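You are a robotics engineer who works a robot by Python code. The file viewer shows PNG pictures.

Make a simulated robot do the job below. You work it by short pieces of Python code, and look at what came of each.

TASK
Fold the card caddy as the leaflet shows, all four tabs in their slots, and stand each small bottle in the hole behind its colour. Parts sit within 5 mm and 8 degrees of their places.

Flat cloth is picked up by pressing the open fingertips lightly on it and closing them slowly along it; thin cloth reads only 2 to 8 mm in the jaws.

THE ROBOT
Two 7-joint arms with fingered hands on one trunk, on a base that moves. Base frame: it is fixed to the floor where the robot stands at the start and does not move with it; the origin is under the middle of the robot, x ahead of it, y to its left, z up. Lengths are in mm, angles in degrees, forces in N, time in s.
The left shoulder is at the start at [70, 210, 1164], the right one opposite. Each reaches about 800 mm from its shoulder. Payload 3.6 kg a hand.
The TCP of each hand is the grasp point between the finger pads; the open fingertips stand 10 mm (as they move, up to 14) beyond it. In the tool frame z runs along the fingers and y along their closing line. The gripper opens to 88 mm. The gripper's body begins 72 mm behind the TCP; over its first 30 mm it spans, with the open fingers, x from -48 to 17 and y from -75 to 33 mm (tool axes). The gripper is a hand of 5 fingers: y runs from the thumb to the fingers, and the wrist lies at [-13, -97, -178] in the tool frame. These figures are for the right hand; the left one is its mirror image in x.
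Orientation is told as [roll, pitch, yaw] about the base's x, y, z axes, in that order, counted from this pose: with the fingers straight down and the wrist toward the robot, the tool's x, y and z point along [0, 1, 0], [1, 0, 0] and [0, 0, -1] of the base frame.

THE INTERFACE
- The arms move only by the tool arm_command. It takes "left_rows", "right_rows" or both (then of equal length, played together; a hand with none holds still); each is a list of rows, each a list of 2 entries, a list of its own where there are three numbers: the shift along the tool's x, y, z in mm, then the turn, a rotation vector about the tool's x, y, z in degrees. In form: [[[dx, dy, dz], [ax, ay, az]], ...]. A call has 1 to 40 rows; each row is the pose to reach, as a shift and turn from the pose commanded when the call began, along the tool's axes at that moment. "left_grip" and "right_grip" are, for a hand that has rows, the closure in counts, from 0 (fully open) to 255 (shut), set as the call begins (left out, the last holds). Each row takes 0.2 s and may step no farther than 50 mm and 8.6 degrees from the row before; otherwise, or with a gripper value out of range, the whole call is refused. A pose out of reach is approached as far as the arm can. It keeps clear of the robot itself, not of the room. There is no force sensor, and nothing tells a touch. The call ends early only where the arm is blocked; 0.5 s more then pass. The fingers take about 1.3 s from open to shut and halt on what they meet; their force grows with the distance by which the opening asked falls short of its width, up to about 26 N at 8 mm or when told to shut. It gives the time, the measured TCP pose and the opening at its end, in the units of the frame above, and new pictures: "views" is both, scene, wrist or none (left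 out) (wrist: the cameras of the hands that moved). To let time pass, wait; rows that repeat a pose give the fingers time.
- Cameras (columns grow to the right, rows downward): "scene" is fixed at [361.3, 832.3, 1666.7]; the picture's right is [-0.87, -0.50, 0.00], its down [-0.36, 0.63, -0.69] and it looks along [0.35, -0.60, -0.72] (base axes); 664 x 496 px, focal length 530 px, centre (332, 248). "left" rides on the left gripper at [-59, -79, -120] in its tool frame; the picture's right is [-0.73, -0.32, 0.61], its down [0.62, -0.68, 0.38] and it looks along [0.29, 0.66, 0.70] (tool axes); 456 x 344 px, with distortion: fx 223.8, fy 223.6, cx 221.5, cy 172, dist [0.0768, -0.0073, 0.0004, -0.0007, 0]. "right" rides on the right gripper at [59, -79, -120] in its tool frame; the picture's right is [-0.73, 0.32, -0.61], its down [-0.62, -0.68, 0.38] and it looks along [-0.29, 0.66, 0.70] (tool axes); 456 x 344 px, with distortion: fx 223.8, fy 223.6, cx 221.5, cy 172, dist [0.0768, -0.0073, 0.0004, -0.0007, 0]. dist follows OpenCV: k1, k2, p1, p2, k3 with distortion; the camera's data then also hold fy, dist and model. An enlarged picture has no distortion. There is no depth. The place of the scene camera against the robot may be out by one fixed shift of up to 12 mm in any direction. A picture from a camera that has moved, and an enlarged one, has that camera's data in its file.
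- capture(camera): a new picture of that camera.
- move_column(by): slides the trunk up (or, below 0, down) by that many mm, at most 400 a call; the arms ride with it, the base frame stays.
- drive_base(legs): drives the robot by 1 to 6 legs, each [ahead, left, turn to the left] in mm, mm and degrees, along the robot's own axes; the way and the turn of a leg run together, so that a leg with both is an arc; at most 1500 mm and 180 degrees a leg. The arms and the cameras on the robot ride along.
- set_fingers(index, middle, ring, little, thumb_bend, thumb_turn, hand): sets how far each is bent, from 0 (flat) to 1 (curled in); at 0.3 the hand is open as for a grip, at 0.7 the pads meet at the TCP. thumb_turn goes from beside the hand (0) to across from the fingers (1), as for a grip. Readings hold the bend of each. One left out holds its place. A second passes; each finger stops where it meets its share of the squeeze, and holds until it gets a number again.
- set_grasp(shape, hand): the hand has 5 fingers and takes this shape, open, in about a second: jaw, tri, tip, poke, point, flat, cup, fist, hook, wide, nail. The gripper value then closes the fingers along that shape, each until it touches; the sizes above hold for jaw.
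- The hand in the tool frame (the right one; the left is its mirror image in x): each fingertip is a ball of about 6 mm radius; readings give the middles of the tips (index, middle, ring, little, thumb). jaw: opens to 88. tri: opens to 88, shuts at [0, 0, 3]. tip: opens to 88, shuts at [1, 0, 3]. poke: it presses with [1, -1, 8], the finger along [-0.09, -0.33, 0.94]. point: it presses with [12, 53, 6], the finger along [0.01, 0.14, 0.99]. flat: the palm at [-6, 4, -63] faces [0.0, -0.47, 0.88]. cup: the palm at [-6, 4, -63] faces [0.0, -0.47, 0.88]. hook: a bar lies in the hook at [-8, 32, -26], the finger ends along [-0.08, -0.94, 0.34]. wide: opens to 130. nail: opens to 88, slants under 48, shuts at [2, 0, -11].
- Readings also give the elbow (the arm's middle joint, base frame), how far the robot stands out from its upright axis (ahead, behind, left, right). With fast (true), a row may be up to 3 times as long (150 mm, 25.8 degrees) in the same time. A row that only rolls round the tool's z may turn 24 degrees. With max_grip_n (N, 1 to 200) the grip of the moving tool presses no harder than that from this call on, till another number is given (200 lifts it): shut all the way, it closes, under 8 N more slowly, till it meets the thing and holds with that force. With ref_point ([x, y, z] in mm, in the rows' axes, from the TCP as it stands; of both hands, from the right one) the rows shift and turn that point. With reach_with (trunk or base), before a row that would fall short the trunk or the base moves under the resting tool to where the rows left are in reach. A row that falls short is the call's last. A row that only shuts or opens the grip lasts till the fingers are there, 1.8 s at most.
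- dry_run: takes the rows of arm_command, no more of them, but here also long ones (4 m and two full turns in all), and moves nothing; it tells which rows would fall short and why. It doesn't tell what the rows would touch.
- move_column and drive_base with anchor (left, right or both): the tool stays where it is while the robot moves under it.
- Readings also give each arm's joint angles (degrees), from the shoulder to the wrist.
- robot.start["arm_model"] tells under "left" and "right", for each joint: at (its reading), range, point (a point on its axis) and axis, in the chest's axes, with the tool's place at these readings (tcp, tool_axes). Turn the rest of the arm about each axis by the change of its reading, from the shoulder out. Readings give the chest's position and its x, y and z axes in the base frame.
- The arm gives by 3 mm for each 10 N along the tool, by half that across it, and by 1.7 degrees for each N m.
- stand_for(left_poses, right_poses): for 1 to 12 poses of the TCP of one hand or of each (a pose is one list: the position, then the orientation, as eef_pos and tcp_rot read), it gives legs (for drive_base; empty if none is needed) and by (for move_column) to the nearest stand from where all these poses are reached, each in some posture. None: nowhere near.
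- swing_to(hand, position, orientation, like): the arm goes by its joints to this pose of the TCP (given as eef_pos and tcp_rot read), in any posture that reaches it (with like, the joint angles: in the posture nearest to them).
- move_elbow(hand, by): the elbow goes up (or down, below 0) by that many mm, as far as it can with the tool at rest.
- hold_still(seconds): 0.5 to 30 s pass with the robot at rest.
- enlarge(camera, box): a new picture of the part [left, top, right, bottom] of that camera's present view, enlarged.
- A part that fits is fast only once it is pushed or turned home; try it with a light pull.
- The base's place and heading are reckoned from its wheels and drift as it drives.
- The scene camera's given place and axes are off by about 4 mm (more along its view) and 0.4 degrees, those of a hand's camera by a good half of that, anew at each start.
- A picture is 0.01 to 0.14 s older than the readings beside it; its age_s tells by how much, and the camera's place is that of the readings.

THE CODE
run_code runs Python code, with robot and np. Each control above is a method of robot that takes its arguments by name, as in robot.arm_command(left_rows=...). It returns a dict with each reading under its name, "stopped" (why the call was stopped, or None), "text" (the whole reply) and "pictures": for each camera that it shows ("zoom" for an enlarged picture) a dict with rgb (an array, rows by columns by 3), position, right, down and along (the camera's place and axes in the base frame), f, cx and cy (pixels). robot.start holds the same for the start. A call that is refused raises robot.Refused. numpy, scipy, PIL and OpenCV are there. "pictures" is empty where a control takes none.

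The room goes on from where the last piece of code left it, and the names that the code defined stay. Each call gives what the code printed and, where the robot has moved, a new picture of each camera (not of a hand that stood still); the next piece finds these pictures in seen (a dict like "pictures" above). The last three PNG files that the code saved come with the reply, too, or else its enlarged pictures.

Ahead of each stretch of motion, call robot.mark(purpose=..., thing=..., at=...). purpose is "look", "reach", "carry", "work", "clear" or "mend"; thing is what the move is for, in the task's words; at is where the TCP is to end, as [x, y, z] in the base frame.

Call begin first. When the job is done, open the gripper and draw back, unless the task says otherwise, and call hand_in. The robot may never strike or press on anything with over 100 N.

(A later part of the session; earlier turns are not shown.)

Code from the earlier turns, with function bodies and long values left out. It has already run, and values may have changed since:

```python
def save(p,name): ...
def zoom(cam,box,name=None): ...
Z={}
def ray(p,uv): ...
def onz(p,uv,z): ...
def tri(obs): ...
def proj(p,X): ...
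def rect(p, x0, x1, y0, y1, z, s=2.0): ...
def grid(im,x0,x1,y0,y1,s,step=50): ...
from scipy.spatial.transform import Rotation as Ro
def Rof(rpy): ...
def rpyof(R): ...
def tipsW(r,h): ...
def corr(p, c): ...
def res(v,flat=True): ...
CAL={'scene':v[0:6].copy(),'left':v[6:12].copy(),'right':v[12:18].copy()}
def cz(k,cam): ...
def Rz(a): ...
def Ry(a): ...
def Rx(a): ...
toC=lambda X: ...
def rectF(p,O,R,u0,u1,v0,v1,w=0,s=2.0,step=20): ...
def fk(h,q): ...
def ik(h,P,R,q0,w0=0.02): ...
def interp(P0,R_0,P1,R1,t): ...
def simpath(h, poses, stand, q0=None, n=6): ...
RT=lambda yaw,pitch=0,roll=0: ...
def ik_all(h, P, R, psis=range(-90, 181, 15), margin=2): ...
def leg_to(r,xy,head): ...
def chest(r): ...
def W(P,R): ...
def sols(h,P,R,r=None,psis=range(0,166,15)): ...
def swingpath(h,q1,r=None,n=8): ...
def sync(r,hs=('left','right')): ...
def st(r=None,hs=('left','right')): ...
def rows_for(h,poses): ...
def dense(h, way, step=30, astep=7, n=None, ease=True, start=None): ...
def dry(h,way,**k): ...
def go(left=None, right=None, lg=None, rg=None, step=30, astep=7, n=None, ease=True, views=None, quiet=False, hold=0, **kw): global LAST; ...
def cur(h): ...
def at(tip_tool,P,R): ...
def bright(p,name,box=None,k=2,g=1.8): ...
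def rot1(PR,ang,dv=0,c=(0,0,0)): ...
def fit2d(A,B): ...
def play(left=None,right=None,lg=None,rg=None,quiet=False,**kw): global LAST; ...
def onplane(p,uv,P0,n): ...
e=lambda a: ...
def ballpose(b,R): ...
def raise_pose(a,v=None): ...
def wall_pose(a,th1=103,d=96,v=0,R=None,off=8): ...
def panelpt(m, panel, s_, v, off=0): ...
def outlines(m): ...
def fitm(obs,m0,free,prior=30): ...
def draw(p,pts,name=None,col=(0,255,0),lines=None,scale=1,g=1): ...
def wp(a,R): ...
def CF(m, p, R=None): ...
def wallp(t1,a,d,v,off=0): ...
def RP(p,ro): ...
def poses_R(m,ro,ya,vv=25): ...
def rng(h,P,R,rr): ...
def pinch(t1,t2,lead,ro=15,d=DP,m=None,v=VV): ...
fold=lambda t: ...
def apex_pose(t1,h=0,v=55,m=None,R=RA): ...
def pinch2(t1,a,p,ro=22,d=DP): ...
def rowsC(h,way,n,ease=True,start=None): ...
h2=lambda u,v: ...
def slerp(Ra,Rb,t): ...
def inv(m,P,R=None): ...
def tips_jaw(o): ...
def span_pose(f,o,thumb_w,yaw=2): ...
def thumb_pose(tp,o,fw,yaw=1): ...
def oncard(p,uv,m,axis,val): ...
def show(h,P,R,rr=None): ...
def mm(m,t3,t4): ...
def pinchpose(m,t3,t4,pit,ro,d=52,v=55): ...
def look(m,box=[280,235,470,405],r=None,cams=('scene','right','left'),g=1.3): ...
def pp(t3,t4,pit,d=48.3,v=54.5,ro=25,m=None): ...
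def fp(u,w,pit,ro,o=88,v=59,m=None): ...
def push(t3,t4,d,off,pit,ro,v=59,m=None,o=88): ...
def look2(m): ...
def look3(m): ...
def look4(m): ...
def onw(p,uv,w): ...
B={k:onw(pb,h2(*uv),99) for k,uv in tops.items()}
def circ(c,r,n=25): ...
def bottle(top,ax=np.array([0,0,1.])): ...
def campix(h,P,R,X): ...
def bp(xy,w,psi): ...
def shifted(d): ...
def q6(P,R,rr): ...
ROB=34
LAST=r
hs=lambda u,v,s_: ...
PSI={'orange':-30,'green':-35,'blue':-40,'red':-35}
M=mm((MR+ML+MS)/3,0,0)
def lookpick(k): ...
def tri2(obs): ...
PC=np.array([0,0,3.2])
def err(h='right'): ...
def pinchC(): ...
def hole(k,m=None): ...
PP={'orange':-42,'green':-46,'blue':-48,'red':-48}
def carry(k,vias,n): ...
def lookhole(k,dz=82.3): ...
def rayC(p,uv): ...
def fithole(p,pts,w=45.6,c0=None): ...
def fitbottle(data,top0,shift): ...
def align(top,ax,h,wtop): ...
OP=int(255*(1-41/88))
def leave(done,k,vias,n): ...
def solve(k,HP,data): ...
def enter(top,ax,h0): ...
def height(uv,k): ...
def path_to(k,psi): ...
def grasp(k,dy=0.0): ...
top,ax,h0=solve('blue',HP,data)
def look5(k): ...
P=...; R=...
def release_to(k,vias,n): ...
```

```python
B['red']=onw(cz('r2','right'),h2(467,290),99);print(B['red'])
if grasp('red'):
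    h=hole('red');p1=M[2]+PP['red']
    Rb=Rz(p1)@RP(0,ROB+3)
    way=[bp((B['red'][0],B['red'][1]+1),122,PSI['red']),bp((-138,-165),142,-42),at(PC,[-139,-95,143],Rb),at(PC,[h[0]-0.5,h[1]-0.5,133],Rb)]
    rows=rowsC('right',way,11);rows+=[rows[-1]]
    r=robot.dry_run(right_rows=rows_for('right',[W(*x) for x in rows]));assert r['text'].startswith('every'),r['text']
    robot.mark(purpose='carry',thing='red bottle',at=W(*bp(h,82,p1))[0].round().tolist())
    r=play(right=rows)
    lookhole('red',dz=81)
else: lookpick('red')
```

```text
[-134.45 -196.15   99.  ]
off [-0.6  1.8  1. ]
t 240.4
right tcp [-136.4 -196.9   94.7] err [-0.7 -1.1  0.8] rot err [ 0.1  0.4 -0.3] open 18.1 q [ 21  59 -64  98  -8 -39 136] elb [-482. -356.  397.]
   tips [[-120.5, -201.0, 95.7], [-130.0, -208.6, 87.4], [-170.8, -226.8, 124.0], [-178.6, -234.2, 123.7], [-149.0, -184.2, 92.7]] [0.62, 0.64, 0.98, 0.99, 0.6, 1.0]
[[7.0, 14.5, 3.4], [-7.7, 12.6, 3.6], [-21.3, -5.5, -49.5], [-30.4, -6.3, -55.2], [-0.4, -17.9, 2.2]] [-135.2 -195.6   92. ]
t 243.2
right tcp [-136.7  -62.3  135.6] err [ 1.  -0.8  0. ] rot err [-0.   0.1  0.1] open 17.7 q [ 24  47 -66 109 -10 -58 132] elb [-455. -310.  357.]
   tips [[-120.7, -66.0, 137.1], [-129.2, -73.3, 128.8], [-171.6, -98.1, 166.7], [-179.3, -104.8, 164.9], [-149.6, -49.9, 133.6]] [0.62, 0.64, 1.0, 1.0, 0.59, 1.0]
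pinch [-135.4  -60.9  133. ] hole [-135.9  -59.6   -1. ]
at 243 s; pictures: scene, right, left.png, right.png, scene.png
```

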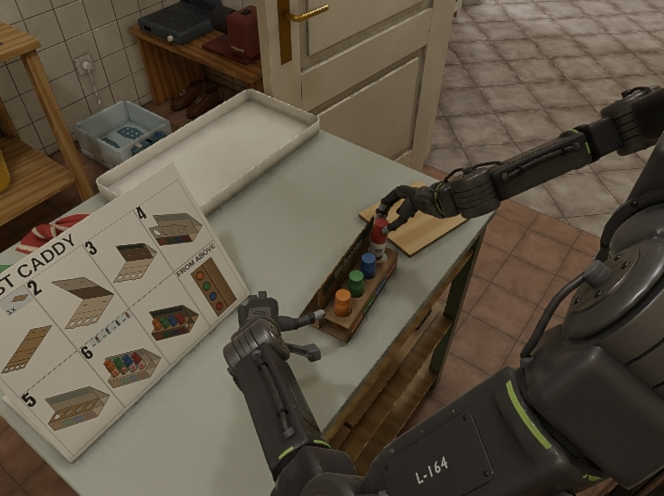

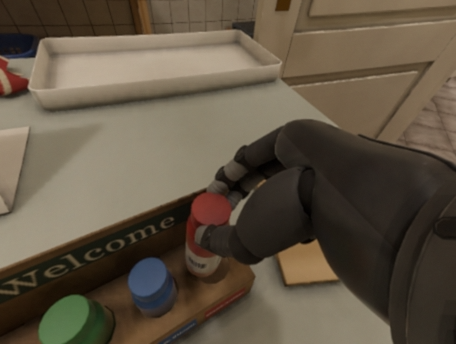

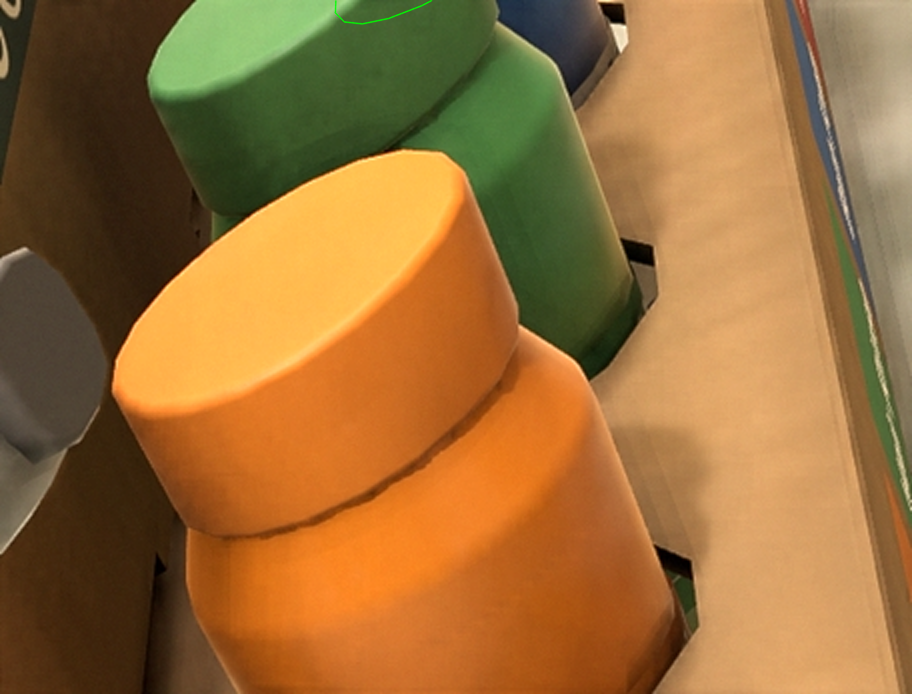

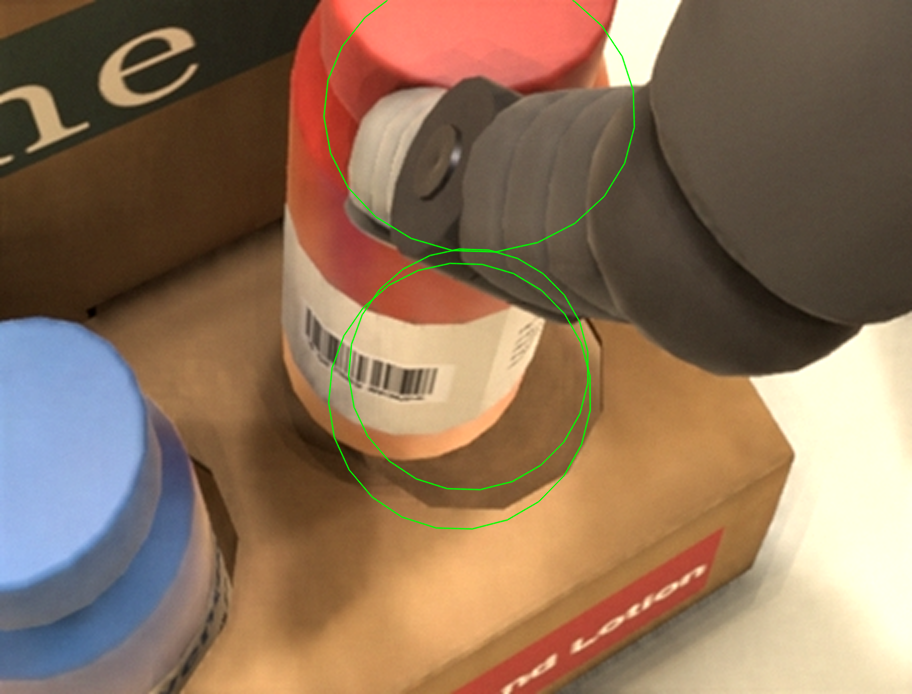

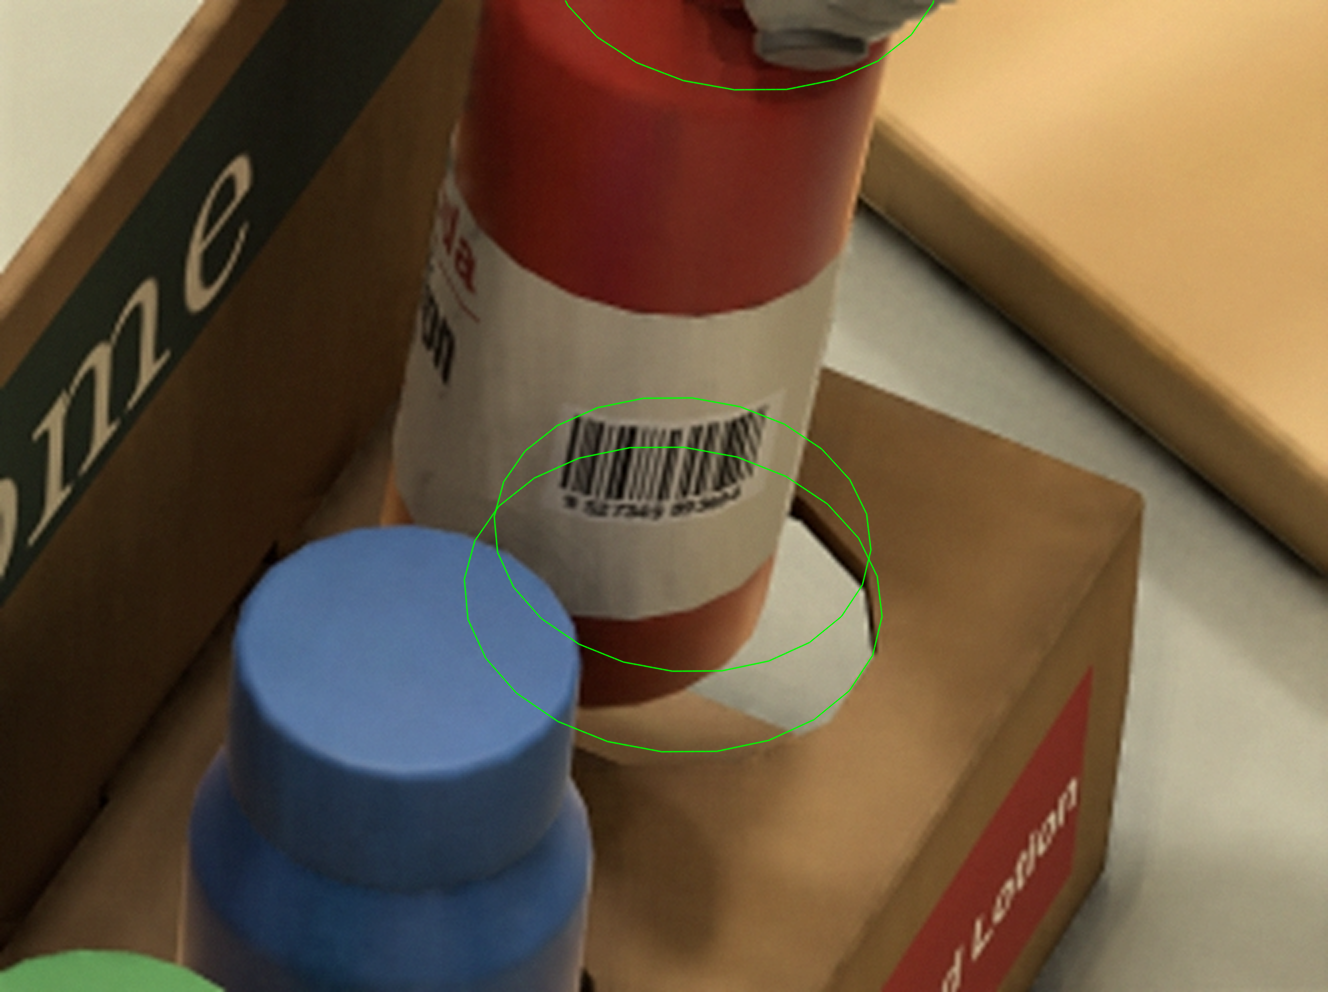

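```python
HP={'right':[(585,318),(601,348),(602,410),(567,472),(505,509),(428,507),(385,475)],'scene':[(795,502),(868,565),(877,652),(830,725),(735,765),(622,765),(578,748)]}
data={'right':{'side':[(290,80),(286,200),(282,330),(540,340),(520,385)],'bot':[(290,385),(335,438),(400,460),(460,447),(505,408)],'top':[(335,5),(352,42),(400,75),(540,85),(590,58),(613,12)]},
'scene':{'side':[(480,20),(445,180),(400,400),(384,515),(882,80),(842,250),(800,470),(770,590)],'bot':[(582,706),(640,703),(700,682),(745,645)]}}
top,ax,h0=solve('red',HP,data)
print(top,ax,h0)
T=align(top,ax,h0,90+47.3)
P,R=cur('right')
print(np.round(P,1),np.round(T[0],1),np.degrees(Ro.from_matrix(T[1]@R.T).as_rotvec()))
for cam in ('right','scene'):
    draw(cz(cam+'h',cam),[],cam+'.png',scale=2,g=2.0)
```

```text
right [ 1.1 -2.4  1. ] 0.48
scene [-1.   1.7  1. ] 0.33
top [-135.6  -57.6  142.9] bottom [-130.7  -51.8   53.2] tilt [-3.1 -3.7] res 0.88
hole [-135.9  -59.6   -1. ] err [ 1.  -0.8  0. ]
[-135.57  -57.62  142.91] [-0.05 -0.06  1.  ] [-135.88  -59.6    -1.  ]
[-137.6  -61.6  135.6] [-138.3  -64.   130.3] [-3.72  3.09  0.  ]
at 243 s; pictures: right.png, scene.png
```

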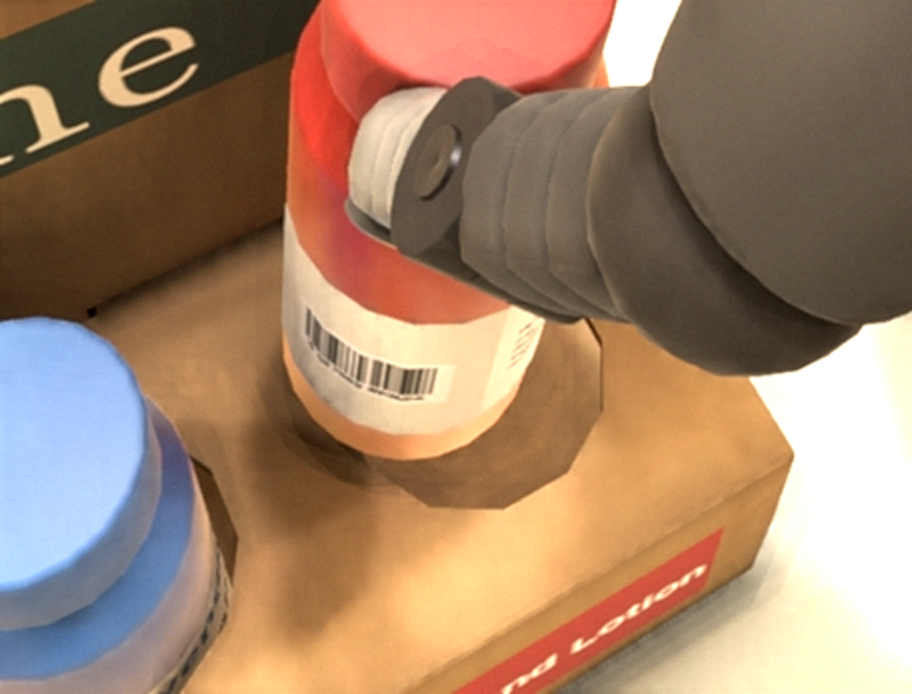

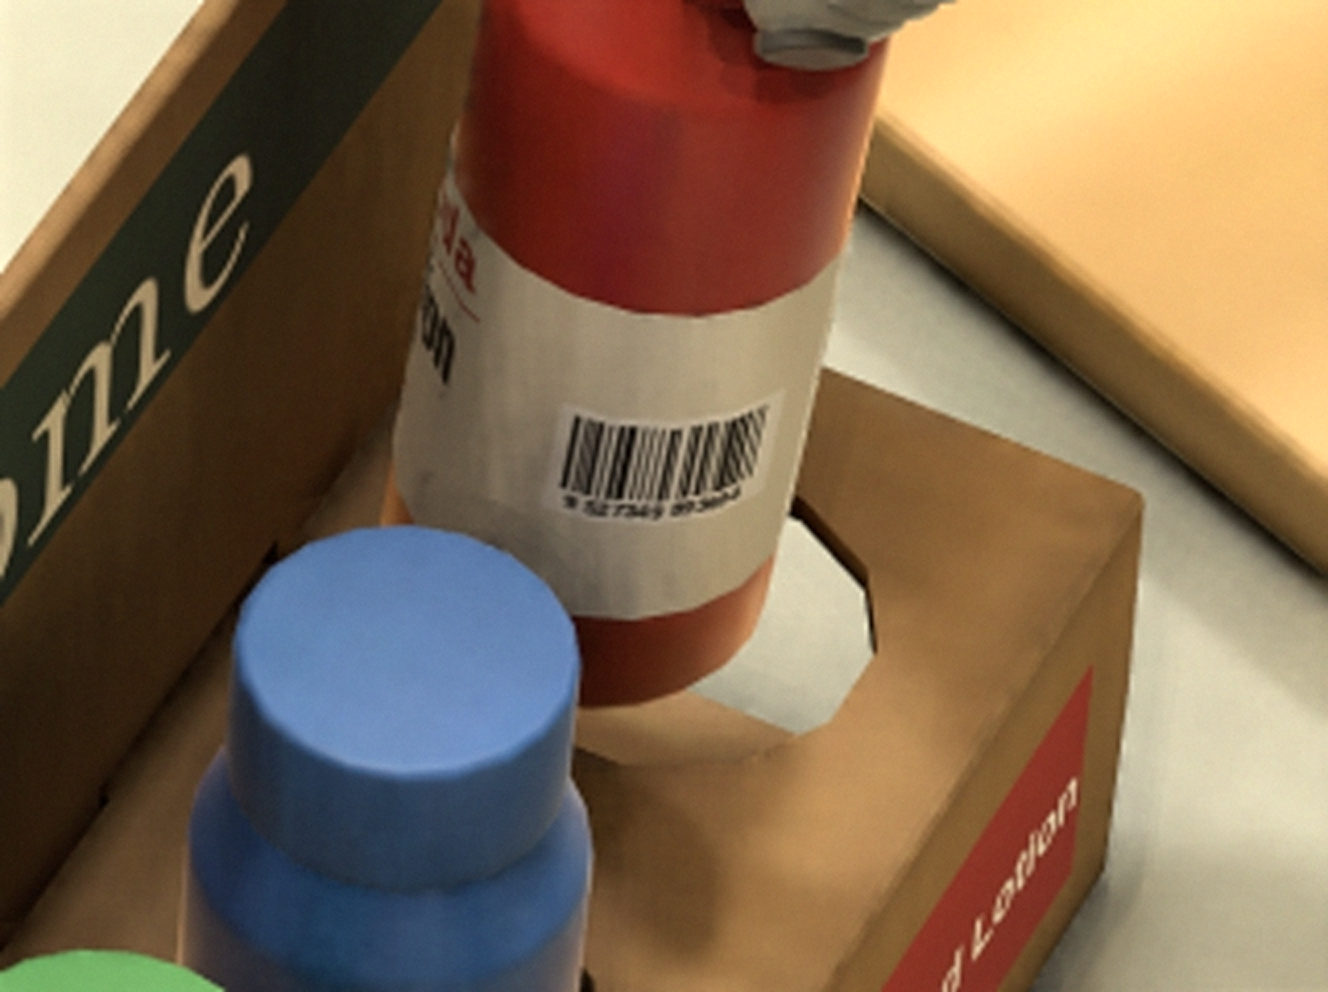

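```python
T=align(top,ax,h0,90+48.0)
P,R=cur('right')
robot.mark(purpose='carry',thing='red bottle',at=W(*bp(h0[:2],81,PSI['red']))[0].round().tolist())
mid=interp(P,R,*T,0.6); mid=(mid[0]+[0,0,1.2],mid[1])
r=play(right=[mid,T])
look5('red')
```

```text
t 244.0
right tcp [-138.6  -65.1  132.4] err [-0.2 -1.1  1.4] rot err [0.1 0.3 0.2] open 17.6 q [ 27  47 -68 109  -6 -63 128] elb [-444. -309.  360.]
   tips [[-122.5, -68.7, 133.2], [-131.5, -76.4, 125.9], [-171.5, -98.8, 167.6], [-179.3, -105.6, 166.7], [-151.6, -52.8, 130.4]] [0.62, 0.64, 1.0, 1.0, 0.6, 1.0]
pinch [-137.5  -63.8  129.7] err [-0.2 -1.1  1.4]
at 244 s; pictures: scene, right, right.png, scene.png
```

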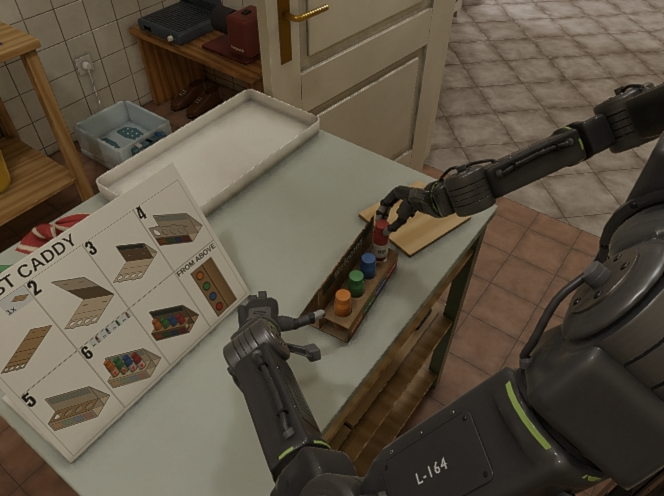

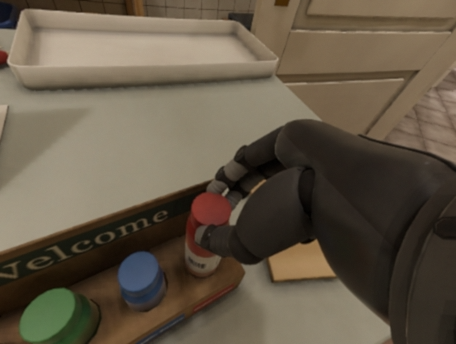

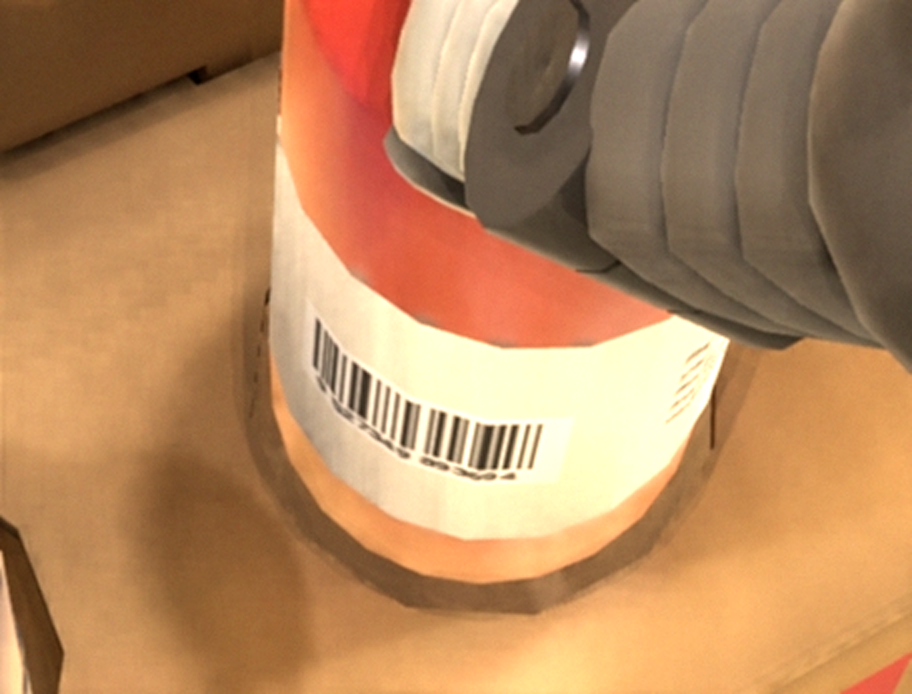

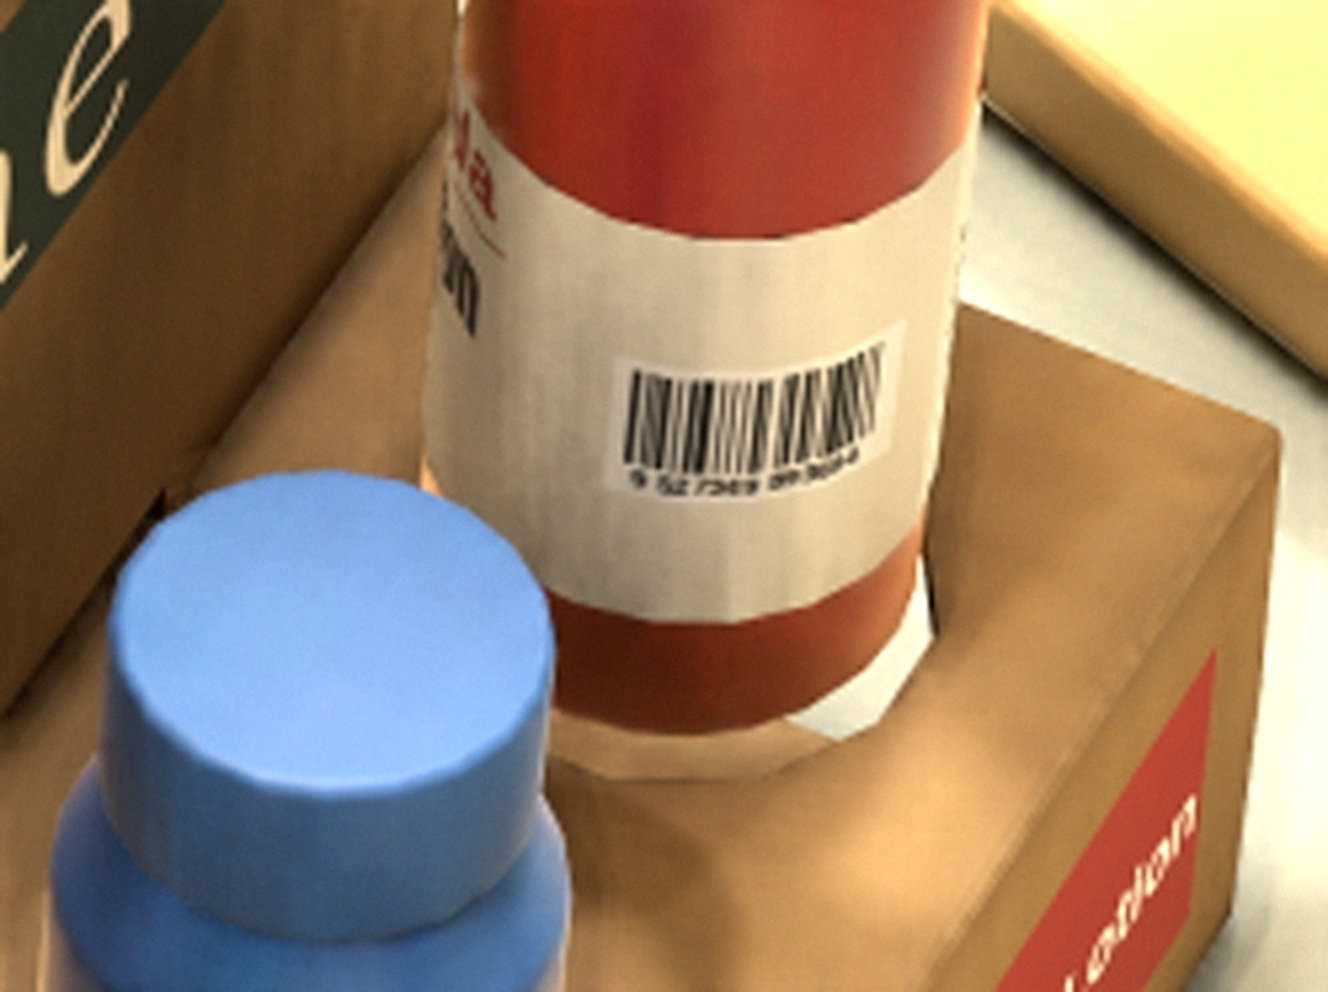

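```python
HP={'right':[(250,440),(300,530),(405,603),(535,612),(650,550),(713,450),(716,395)],'scene':[(925,545),(935,638),(877,730),(760,776),(612,778),(550,755)]}
data={'right':{'side':[(283,20),(276,180),(270,340),(725,350),(700,410)],'bot':[(272,410),(310,490),(380,555),(470,582),(565,565),(640,520),(682,450)]},
'scene':{'side':[(455,50),(430,280),(421,450),(988,30),(965,260),(925,520)],'bot':[(555,712),(620,733),(700,735),(790,712),(865,665),(910,600)]}}
top,ax,h0=solve('red',HP,data)
```

```text
right [-0.5 -1.9  1. ] 0.56
scene [-0.7  1.8  1. ] 0.34
top [-134.9  -59.9  137.5] bottom [-136.1  -59.2   47.5] tilt [ 0.8 -0.5] res 0.89
hole [-135.9  -59.6   -1. ] err [-0.2 -1.1  1.4]
at 244 s; pictures: none, as the robot has not moved
```

```python
P,R=cur('right')
d=np.array([0.2,-0.2,0])
r=play(right=[(P+d+[0,0,-z],R) for z in (1.5,3.5,6,8.5)])
print(np.round(err(),1),np.round(pinchC(),1))
look5('red')
```

```text
t 245.2
right tcp [-137.8  -65.2  124. ] err [ 0.4 -1.   1.5] rot err [0.1 0.3 0.2] open 17.3 q [ 26  46 -68 108  -6 -62 128] elb [-444. -307.  359.]
   tips [[-121.7, -68.8, 124.8], [-130.7, -76.5, 117.5], [-170.7, -98.9, 159.2], [-178.5, -105.7, 158.3], [-150.8, -52.9, 122.0]] [0.62, 0.63, 1.0, 1.0, 0.6, 1.0]
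[ 0.4 -1.   1.5] [-136.7  -63.9  121.3]
pinch [-136.7  -63.9  121.3] err [ 0.4 -1.   1.5]
at 245 s; pictures: scene, right, right.png, scene.png
```

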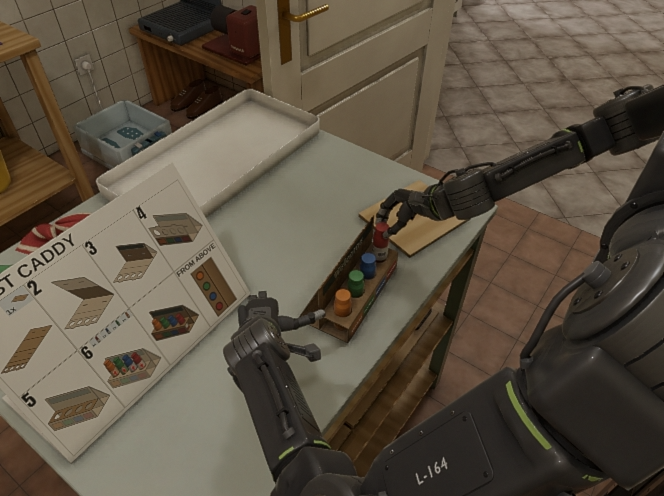

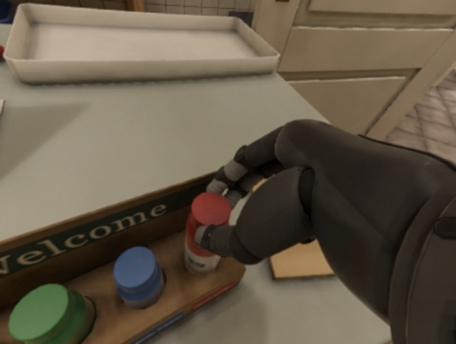

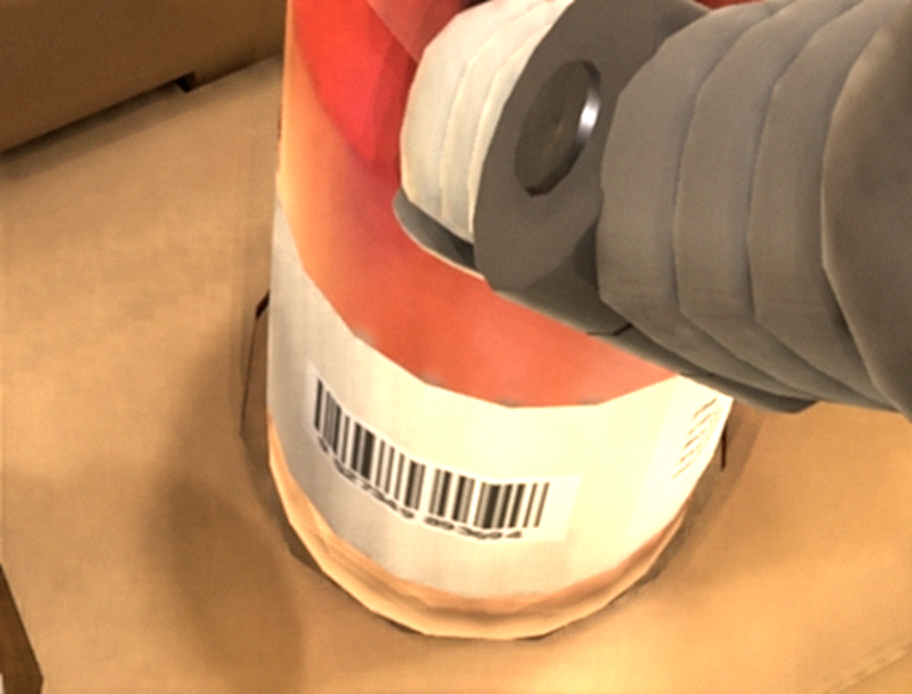

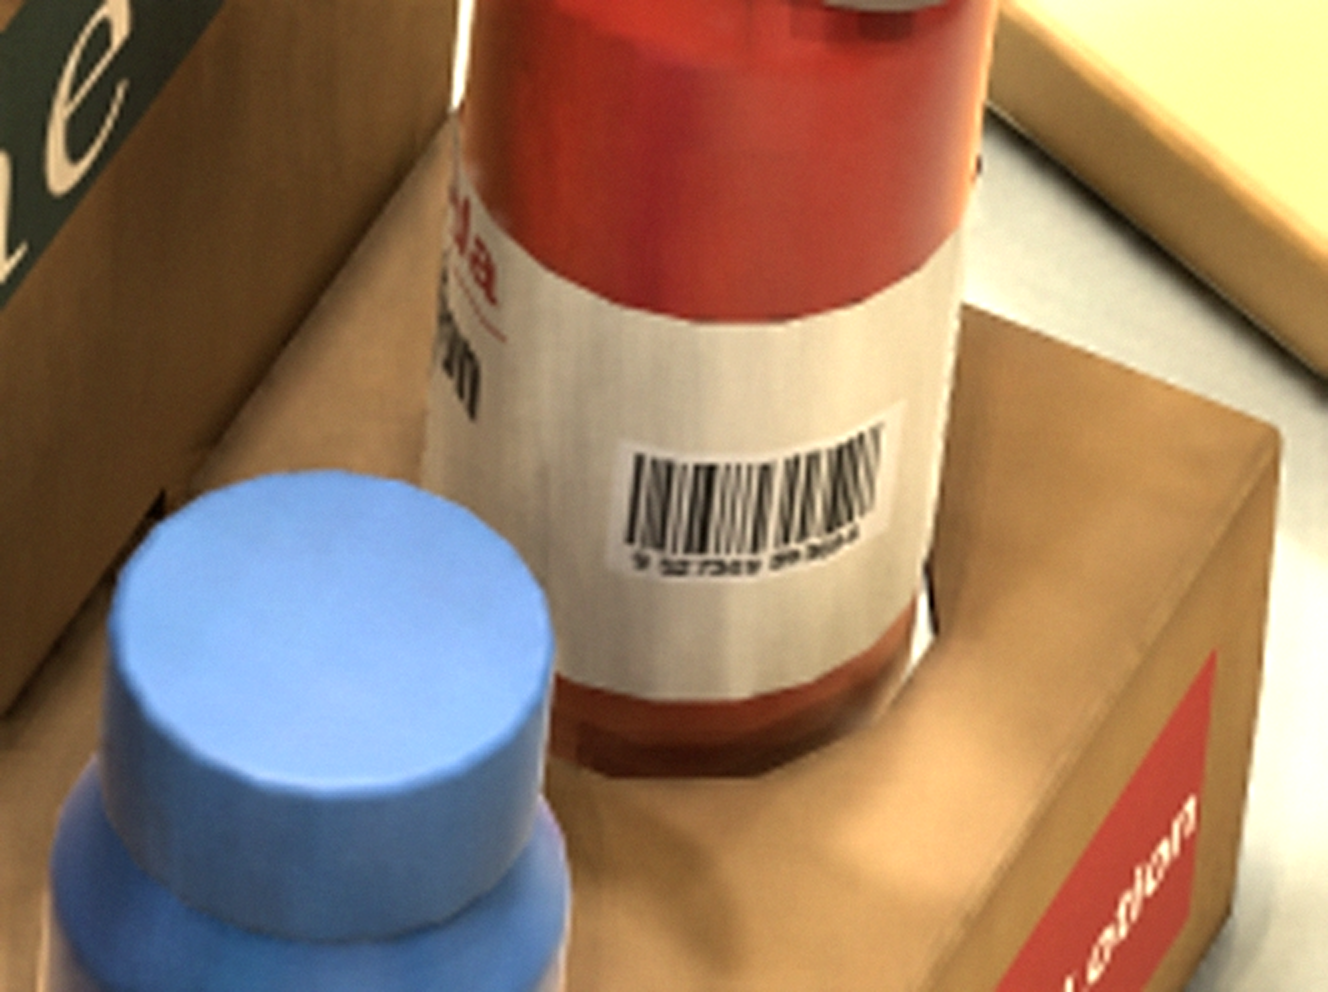

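```python
P,R=cur('right')
r=play(right=[(P+np.array([-0.3,0,0])*z/39+[0,0,-z],R) for z in (8,18,27,33,37,39.5)])
print(np.round(err(),1),np.round(pinchC(),1))
look5('red')
```

```text
t 246.6
right tcp [-137.2  -63.8   85.1] err [1.2 0.4 2.1] rot err [0.1 0.3 0.2] open 17.3 q [ 24  43 -69 100 -11 -57 131] elb [-447. -294.  342.]
   tips [[-121.2, -67.4, 85.9], [-130.1, -75.1, 78.6], [-170.1, -97.5, 120.3], [-177.9, -104.3, 119.4], [-150.2, -51.5, 83.1]] [0.62, 0.63, 1.0, 1.0, 0.6, 1.0]
[1.2 0.4 2.1] [-136.1  -62.5   82.4]
pinch [-136.1  -62.5   82.4] err [1.2 0.4 2.1]
at 247 s; pictures: scene, right, right.png, scene.png
```

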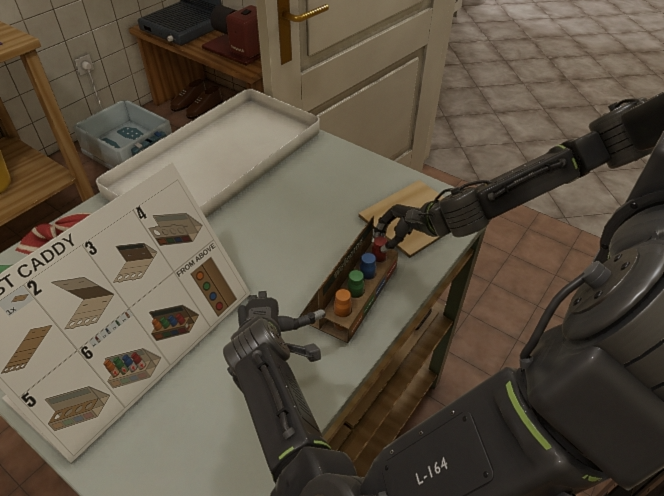

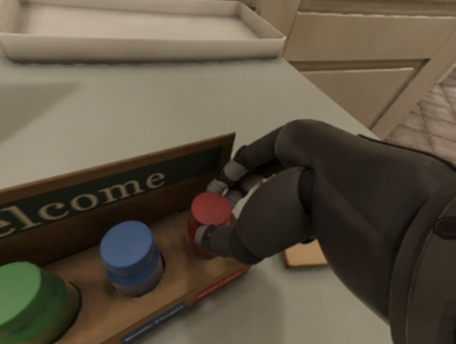

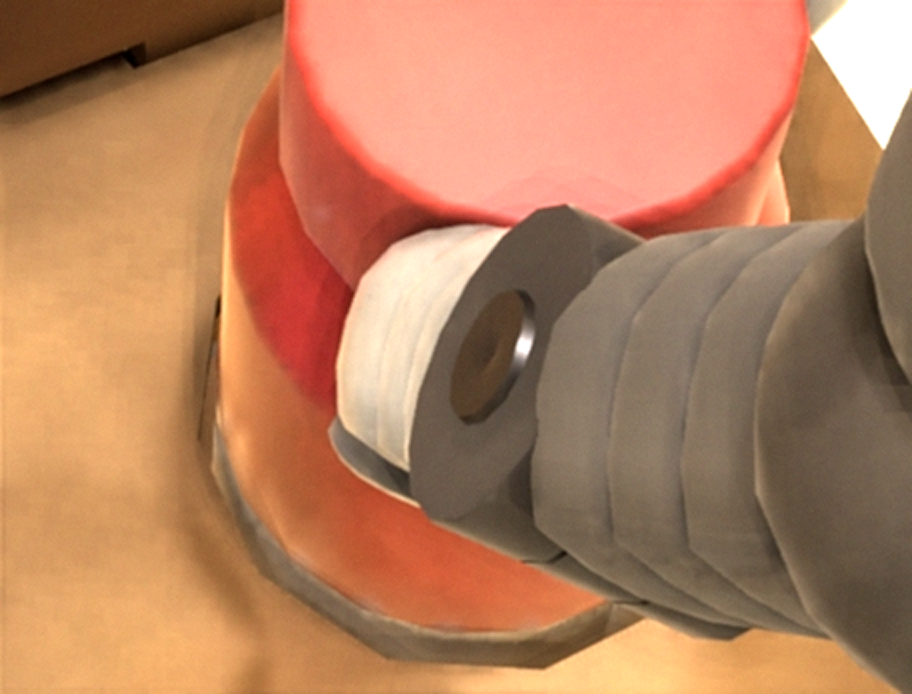

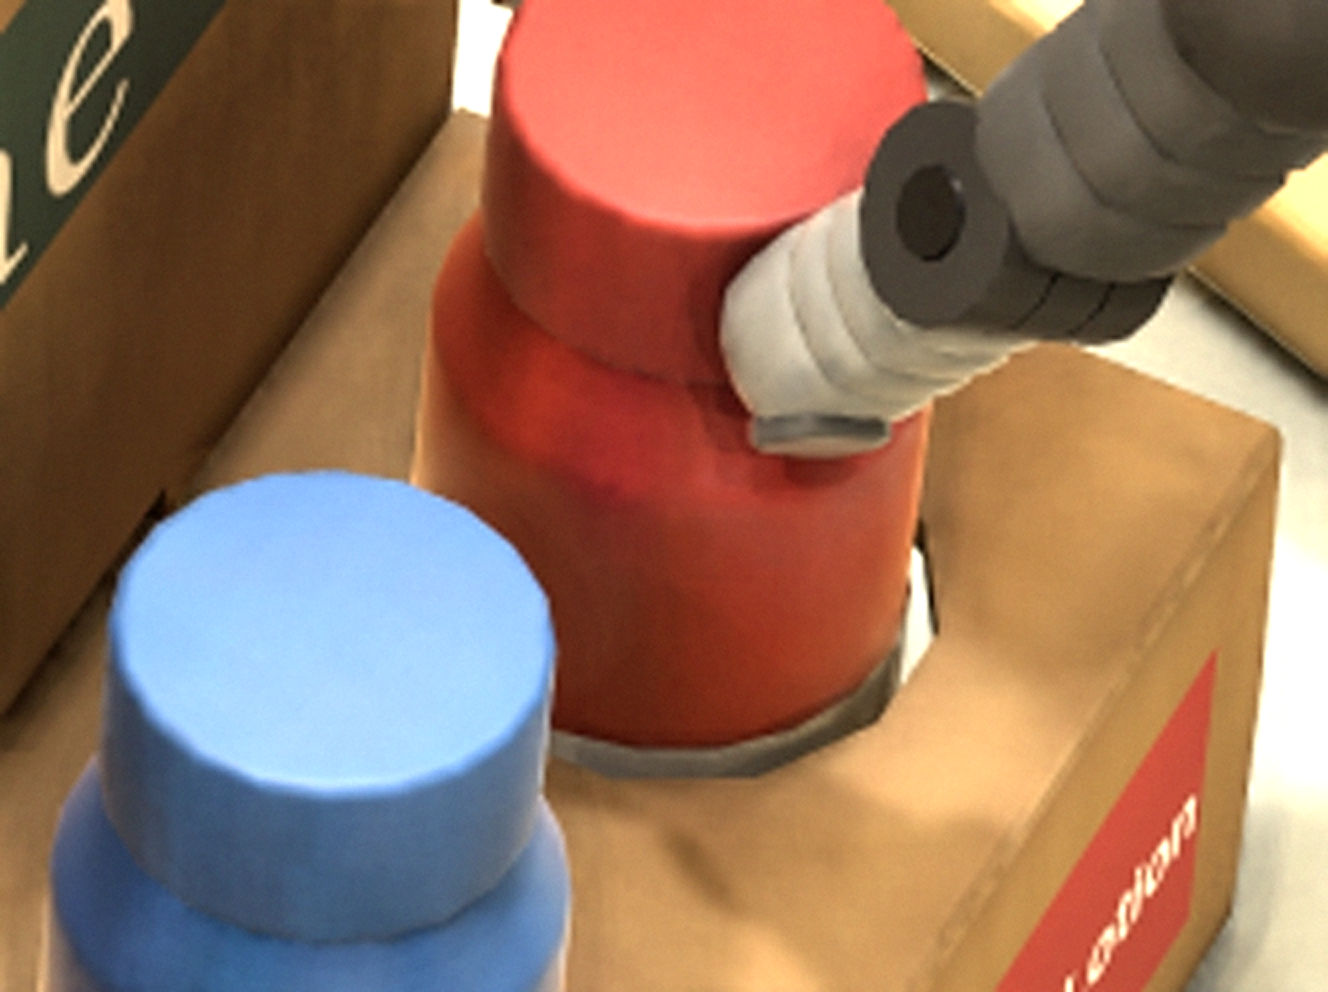

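```python
st(LAST) if 'r' in st.__code__.co_varnames[:1] else None
print(cur('left'),cur('right'),OP,M)
```

```text
left tcp [-96.4 226.3  74.6] err [0.4 0.8 0.6] rot err [-0.1 -0.1 -0. ] open 95.8 q [ 22  33 -46  79  66 -28 -34] elb [-430.  465.  314.]
   tips [[-70.5, 186.3, 83.1], [-54.1, 194.0, 84.9], [-45.0, 204.9, 88.4], [-44.0, 228.5, 94.4], [-170.1, 179.4, 133.3]] [0.32, 0.28, 0.27, 0.42, 0.34, 0.08]
right tcp [-137.2  -63.8   85.1] err [1.2 0.4 2.1] rot err [0.1 0.3 0.2] open 17.3 q [ 24  43 -69 100 -11 -57 131] elb [-447. -294.  342.]
   tips [[-121.2, -67.4, 85.9], [-130.1, -75.1, 78.6], [-170.1, -97.5, 120.3], [-177.9, -104.3, 119.4], [-150.2, -51.5, 83.1]] [0.62, 0.63, 1.0, 1.0, 0.6, 1.0]
(array([-96.79, 225.46,  74.  ]), array([[ 0.73,  0.66,  0.16],
       [ 0.68, -0.71, -0.18],
       [ 0.  ,  0.24, -0.97]])) (array([-138.44,  -64.2 ,   83.04]), array([[ 0.55,  0.76,  0.35],
       [ 0.64, -0.65,  0.4 ],
       [ 0.53,  0.  , -0.85]])) 136 [-64.01  28.01   7.14 112.8  157.2    0.     0.  ]
at 247 s; pictures: none, as the robot has not moved
```

```python
P,R=cur('right');PL,RL=cur('left')
end=np.array([-225,-105,175.])
rows=release_to(None,[(np.array([-165,-80,140.]),R),(end,R)],9)
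print([np.round(x[0]).tolist() for x in rows])
n1=6
L=rowsC('left',[(np.array([-155,255,150.]),RL)],len(rows)-n1)
print(len(L),len(rows)-n1, robot.dry_run(left_rows=rows_for('left',[W(*x) for x in L]))['text'][:200])
```

```text
[[-138.0, -64.0, 84.0], [-140.0, -63.0, 84.0], [-142.0, -63.0, 91.0], [-143.0, -65.0, 102.0], [-145.0, -67.0, 115.0], [-153.0, -72.0, 127.0], [-164.0, -79.0, 139.0], [-178.0, -85.0, 148.0], [-192.0, -91.0, 156.0], [-205.0, -97.0, 163.0], [-216.0, -101.0, 170.0], [-225.0, -105.0, 175.0]]
6 6 every row is in reach
left fingertips at the last pose, as now bent (base frame): [[683.0, 414.0, 983.0], [701.0, 420.0, 984.0], [712.0, 429.0, 988.0], [715.0, 453.0, 994.0], [584.0, 419.0, 1033.0]]
at 247 s; pictures: scene
```

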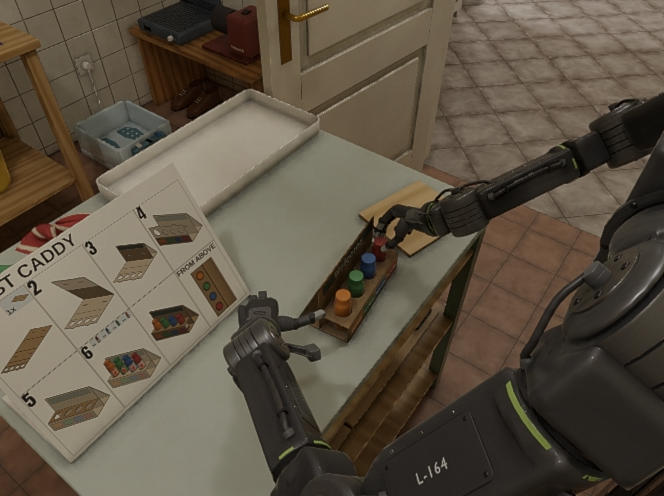

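```python
n1=7
L=rowsC('left',[(np.array([-155,255,150.]),RL)],len(rows)-n1)
robot.mark(purpose='clear',thing='red bottle',at=W(*rows[-1])[0].round().tolist())
play(right=rows[:n1],rg=OP,quiet=True)
r=play(right=rows[n1:],left=L,rg=0)
X=W(np.array([-125,20,50.]),np.eye(3))[0]
Z['fin']=zoom('scene',[285,205,425,350]);draw(cz('fin','scene'),[],'scene.png',scale=2,g=1.7)
```

```text
t 251.0
left tcp [-155.2  255.8  151.4] err [-0.2  0.8  1.4] rot err [-0.  -0.1  0. ] open 95.8 q [ 12  47 -39 106  55 -35 -15] elb [-479.  526.  347.]
   tips [[-129.3, 215.9, 159.9], [-113.0, 223.6, 161.7], [-103.8, 234.4, 165.2], [-102.9, 258.0, 171.3], [-229.0, 208.8, 209.9]] [0.32, 0.28, 0.27, 0.42, 0.34, 0.08]
right tcp [-225.3 -104.8  175. ] err [-0.3  0.2  0. ] rot err [0.1 0.3 0.2] open 79.7 q [ 18  64 -67 130 -10 -67 134] elb [-498. -368.  408.]
   tips [[-183.4, -131.5, 177.6], [-190.2, -141.3, 168.4], [-257.0, -134.0, 204.3], [-265.9, -140.4, 203.0], [-263.2, -72.2, 174.5]] [0.31, 0.3, 0.95, 0.96, 0.35, 0.97]
at 252 s; pictures: scene, right, left, scene.png
```

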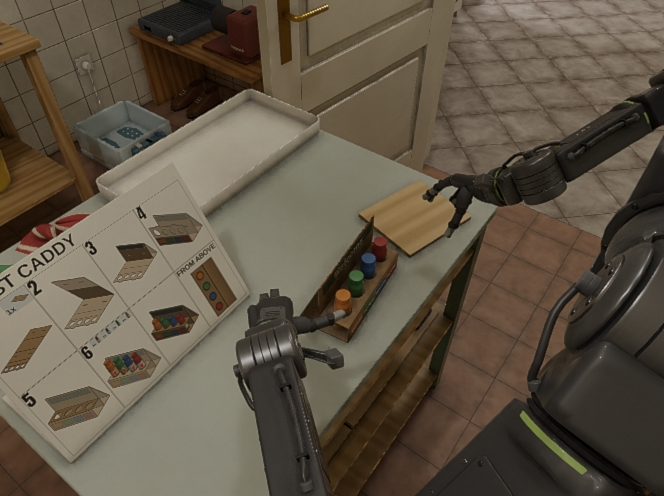

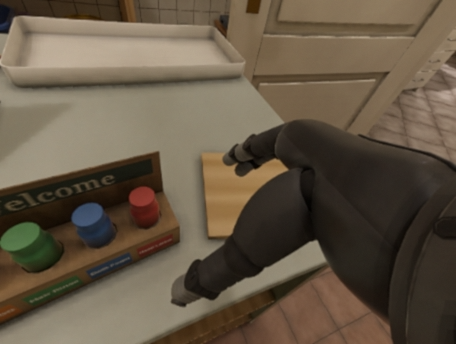

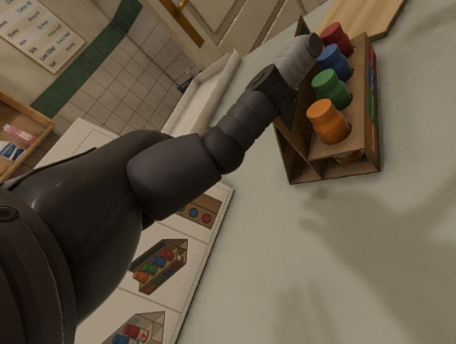

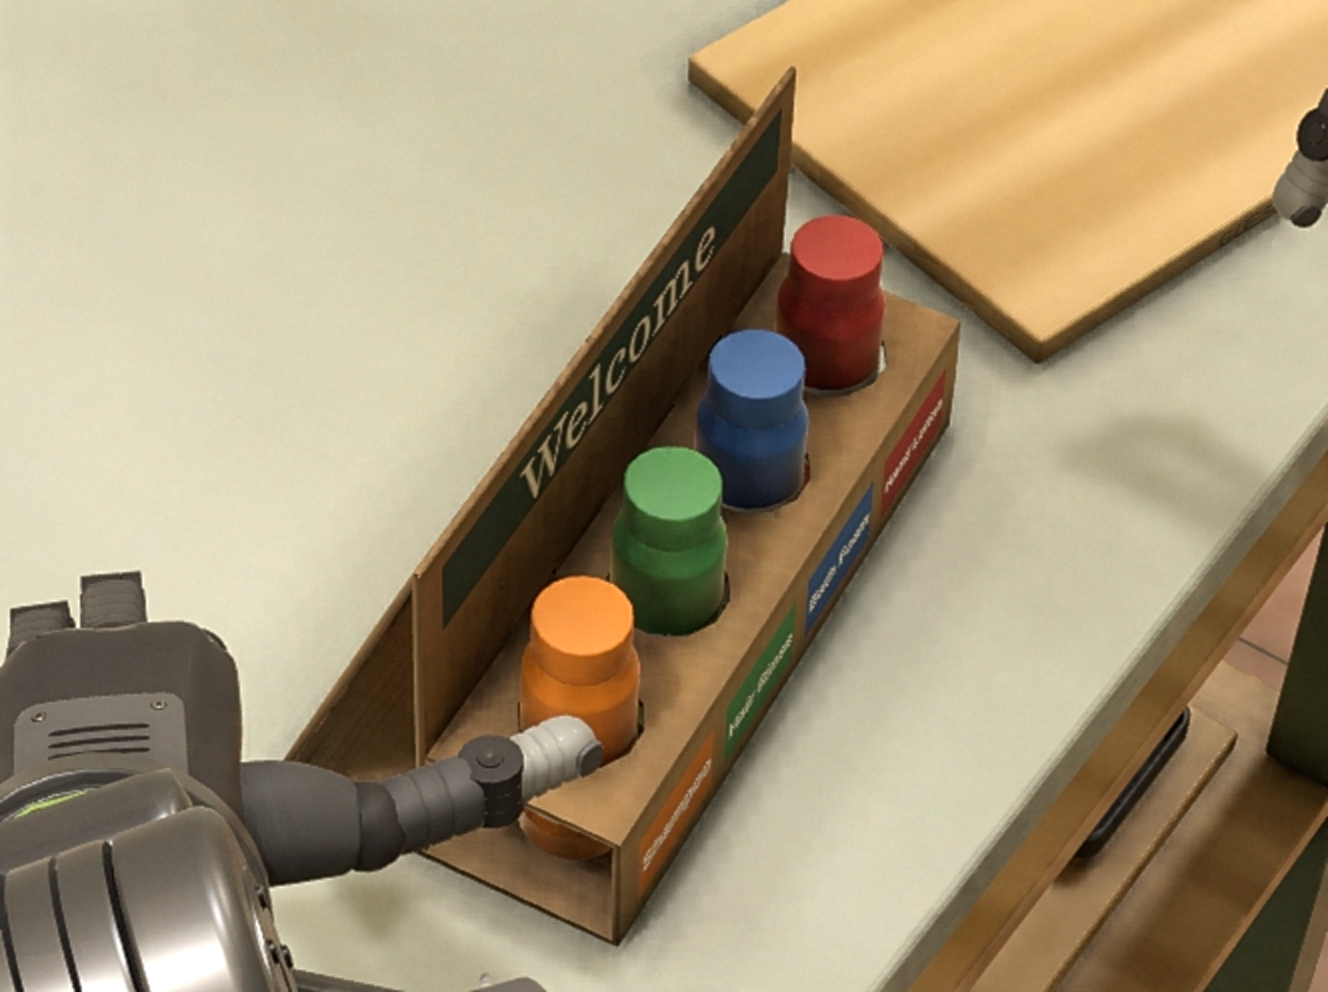

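```python
robot.hold_still(seconds=2)
Z['f1']=zoom('left',[262,70,402,195]);draw(cz('f1','left'),[],'a.png',scale=2,g=2.2)
Z['f2']=zoom('right',[0,140,200,310]);draw(cz('f2','right'),[],'b.png',scale=2,g=2.2)
Z['f3']=zoom('scene',[30,240,250,430]);draw(cz('f3','scene'),[],'c.png',scale=2,g=1.6)
```

```text
at 258 s; pictures: scene, a.png, b.png, c.png
```

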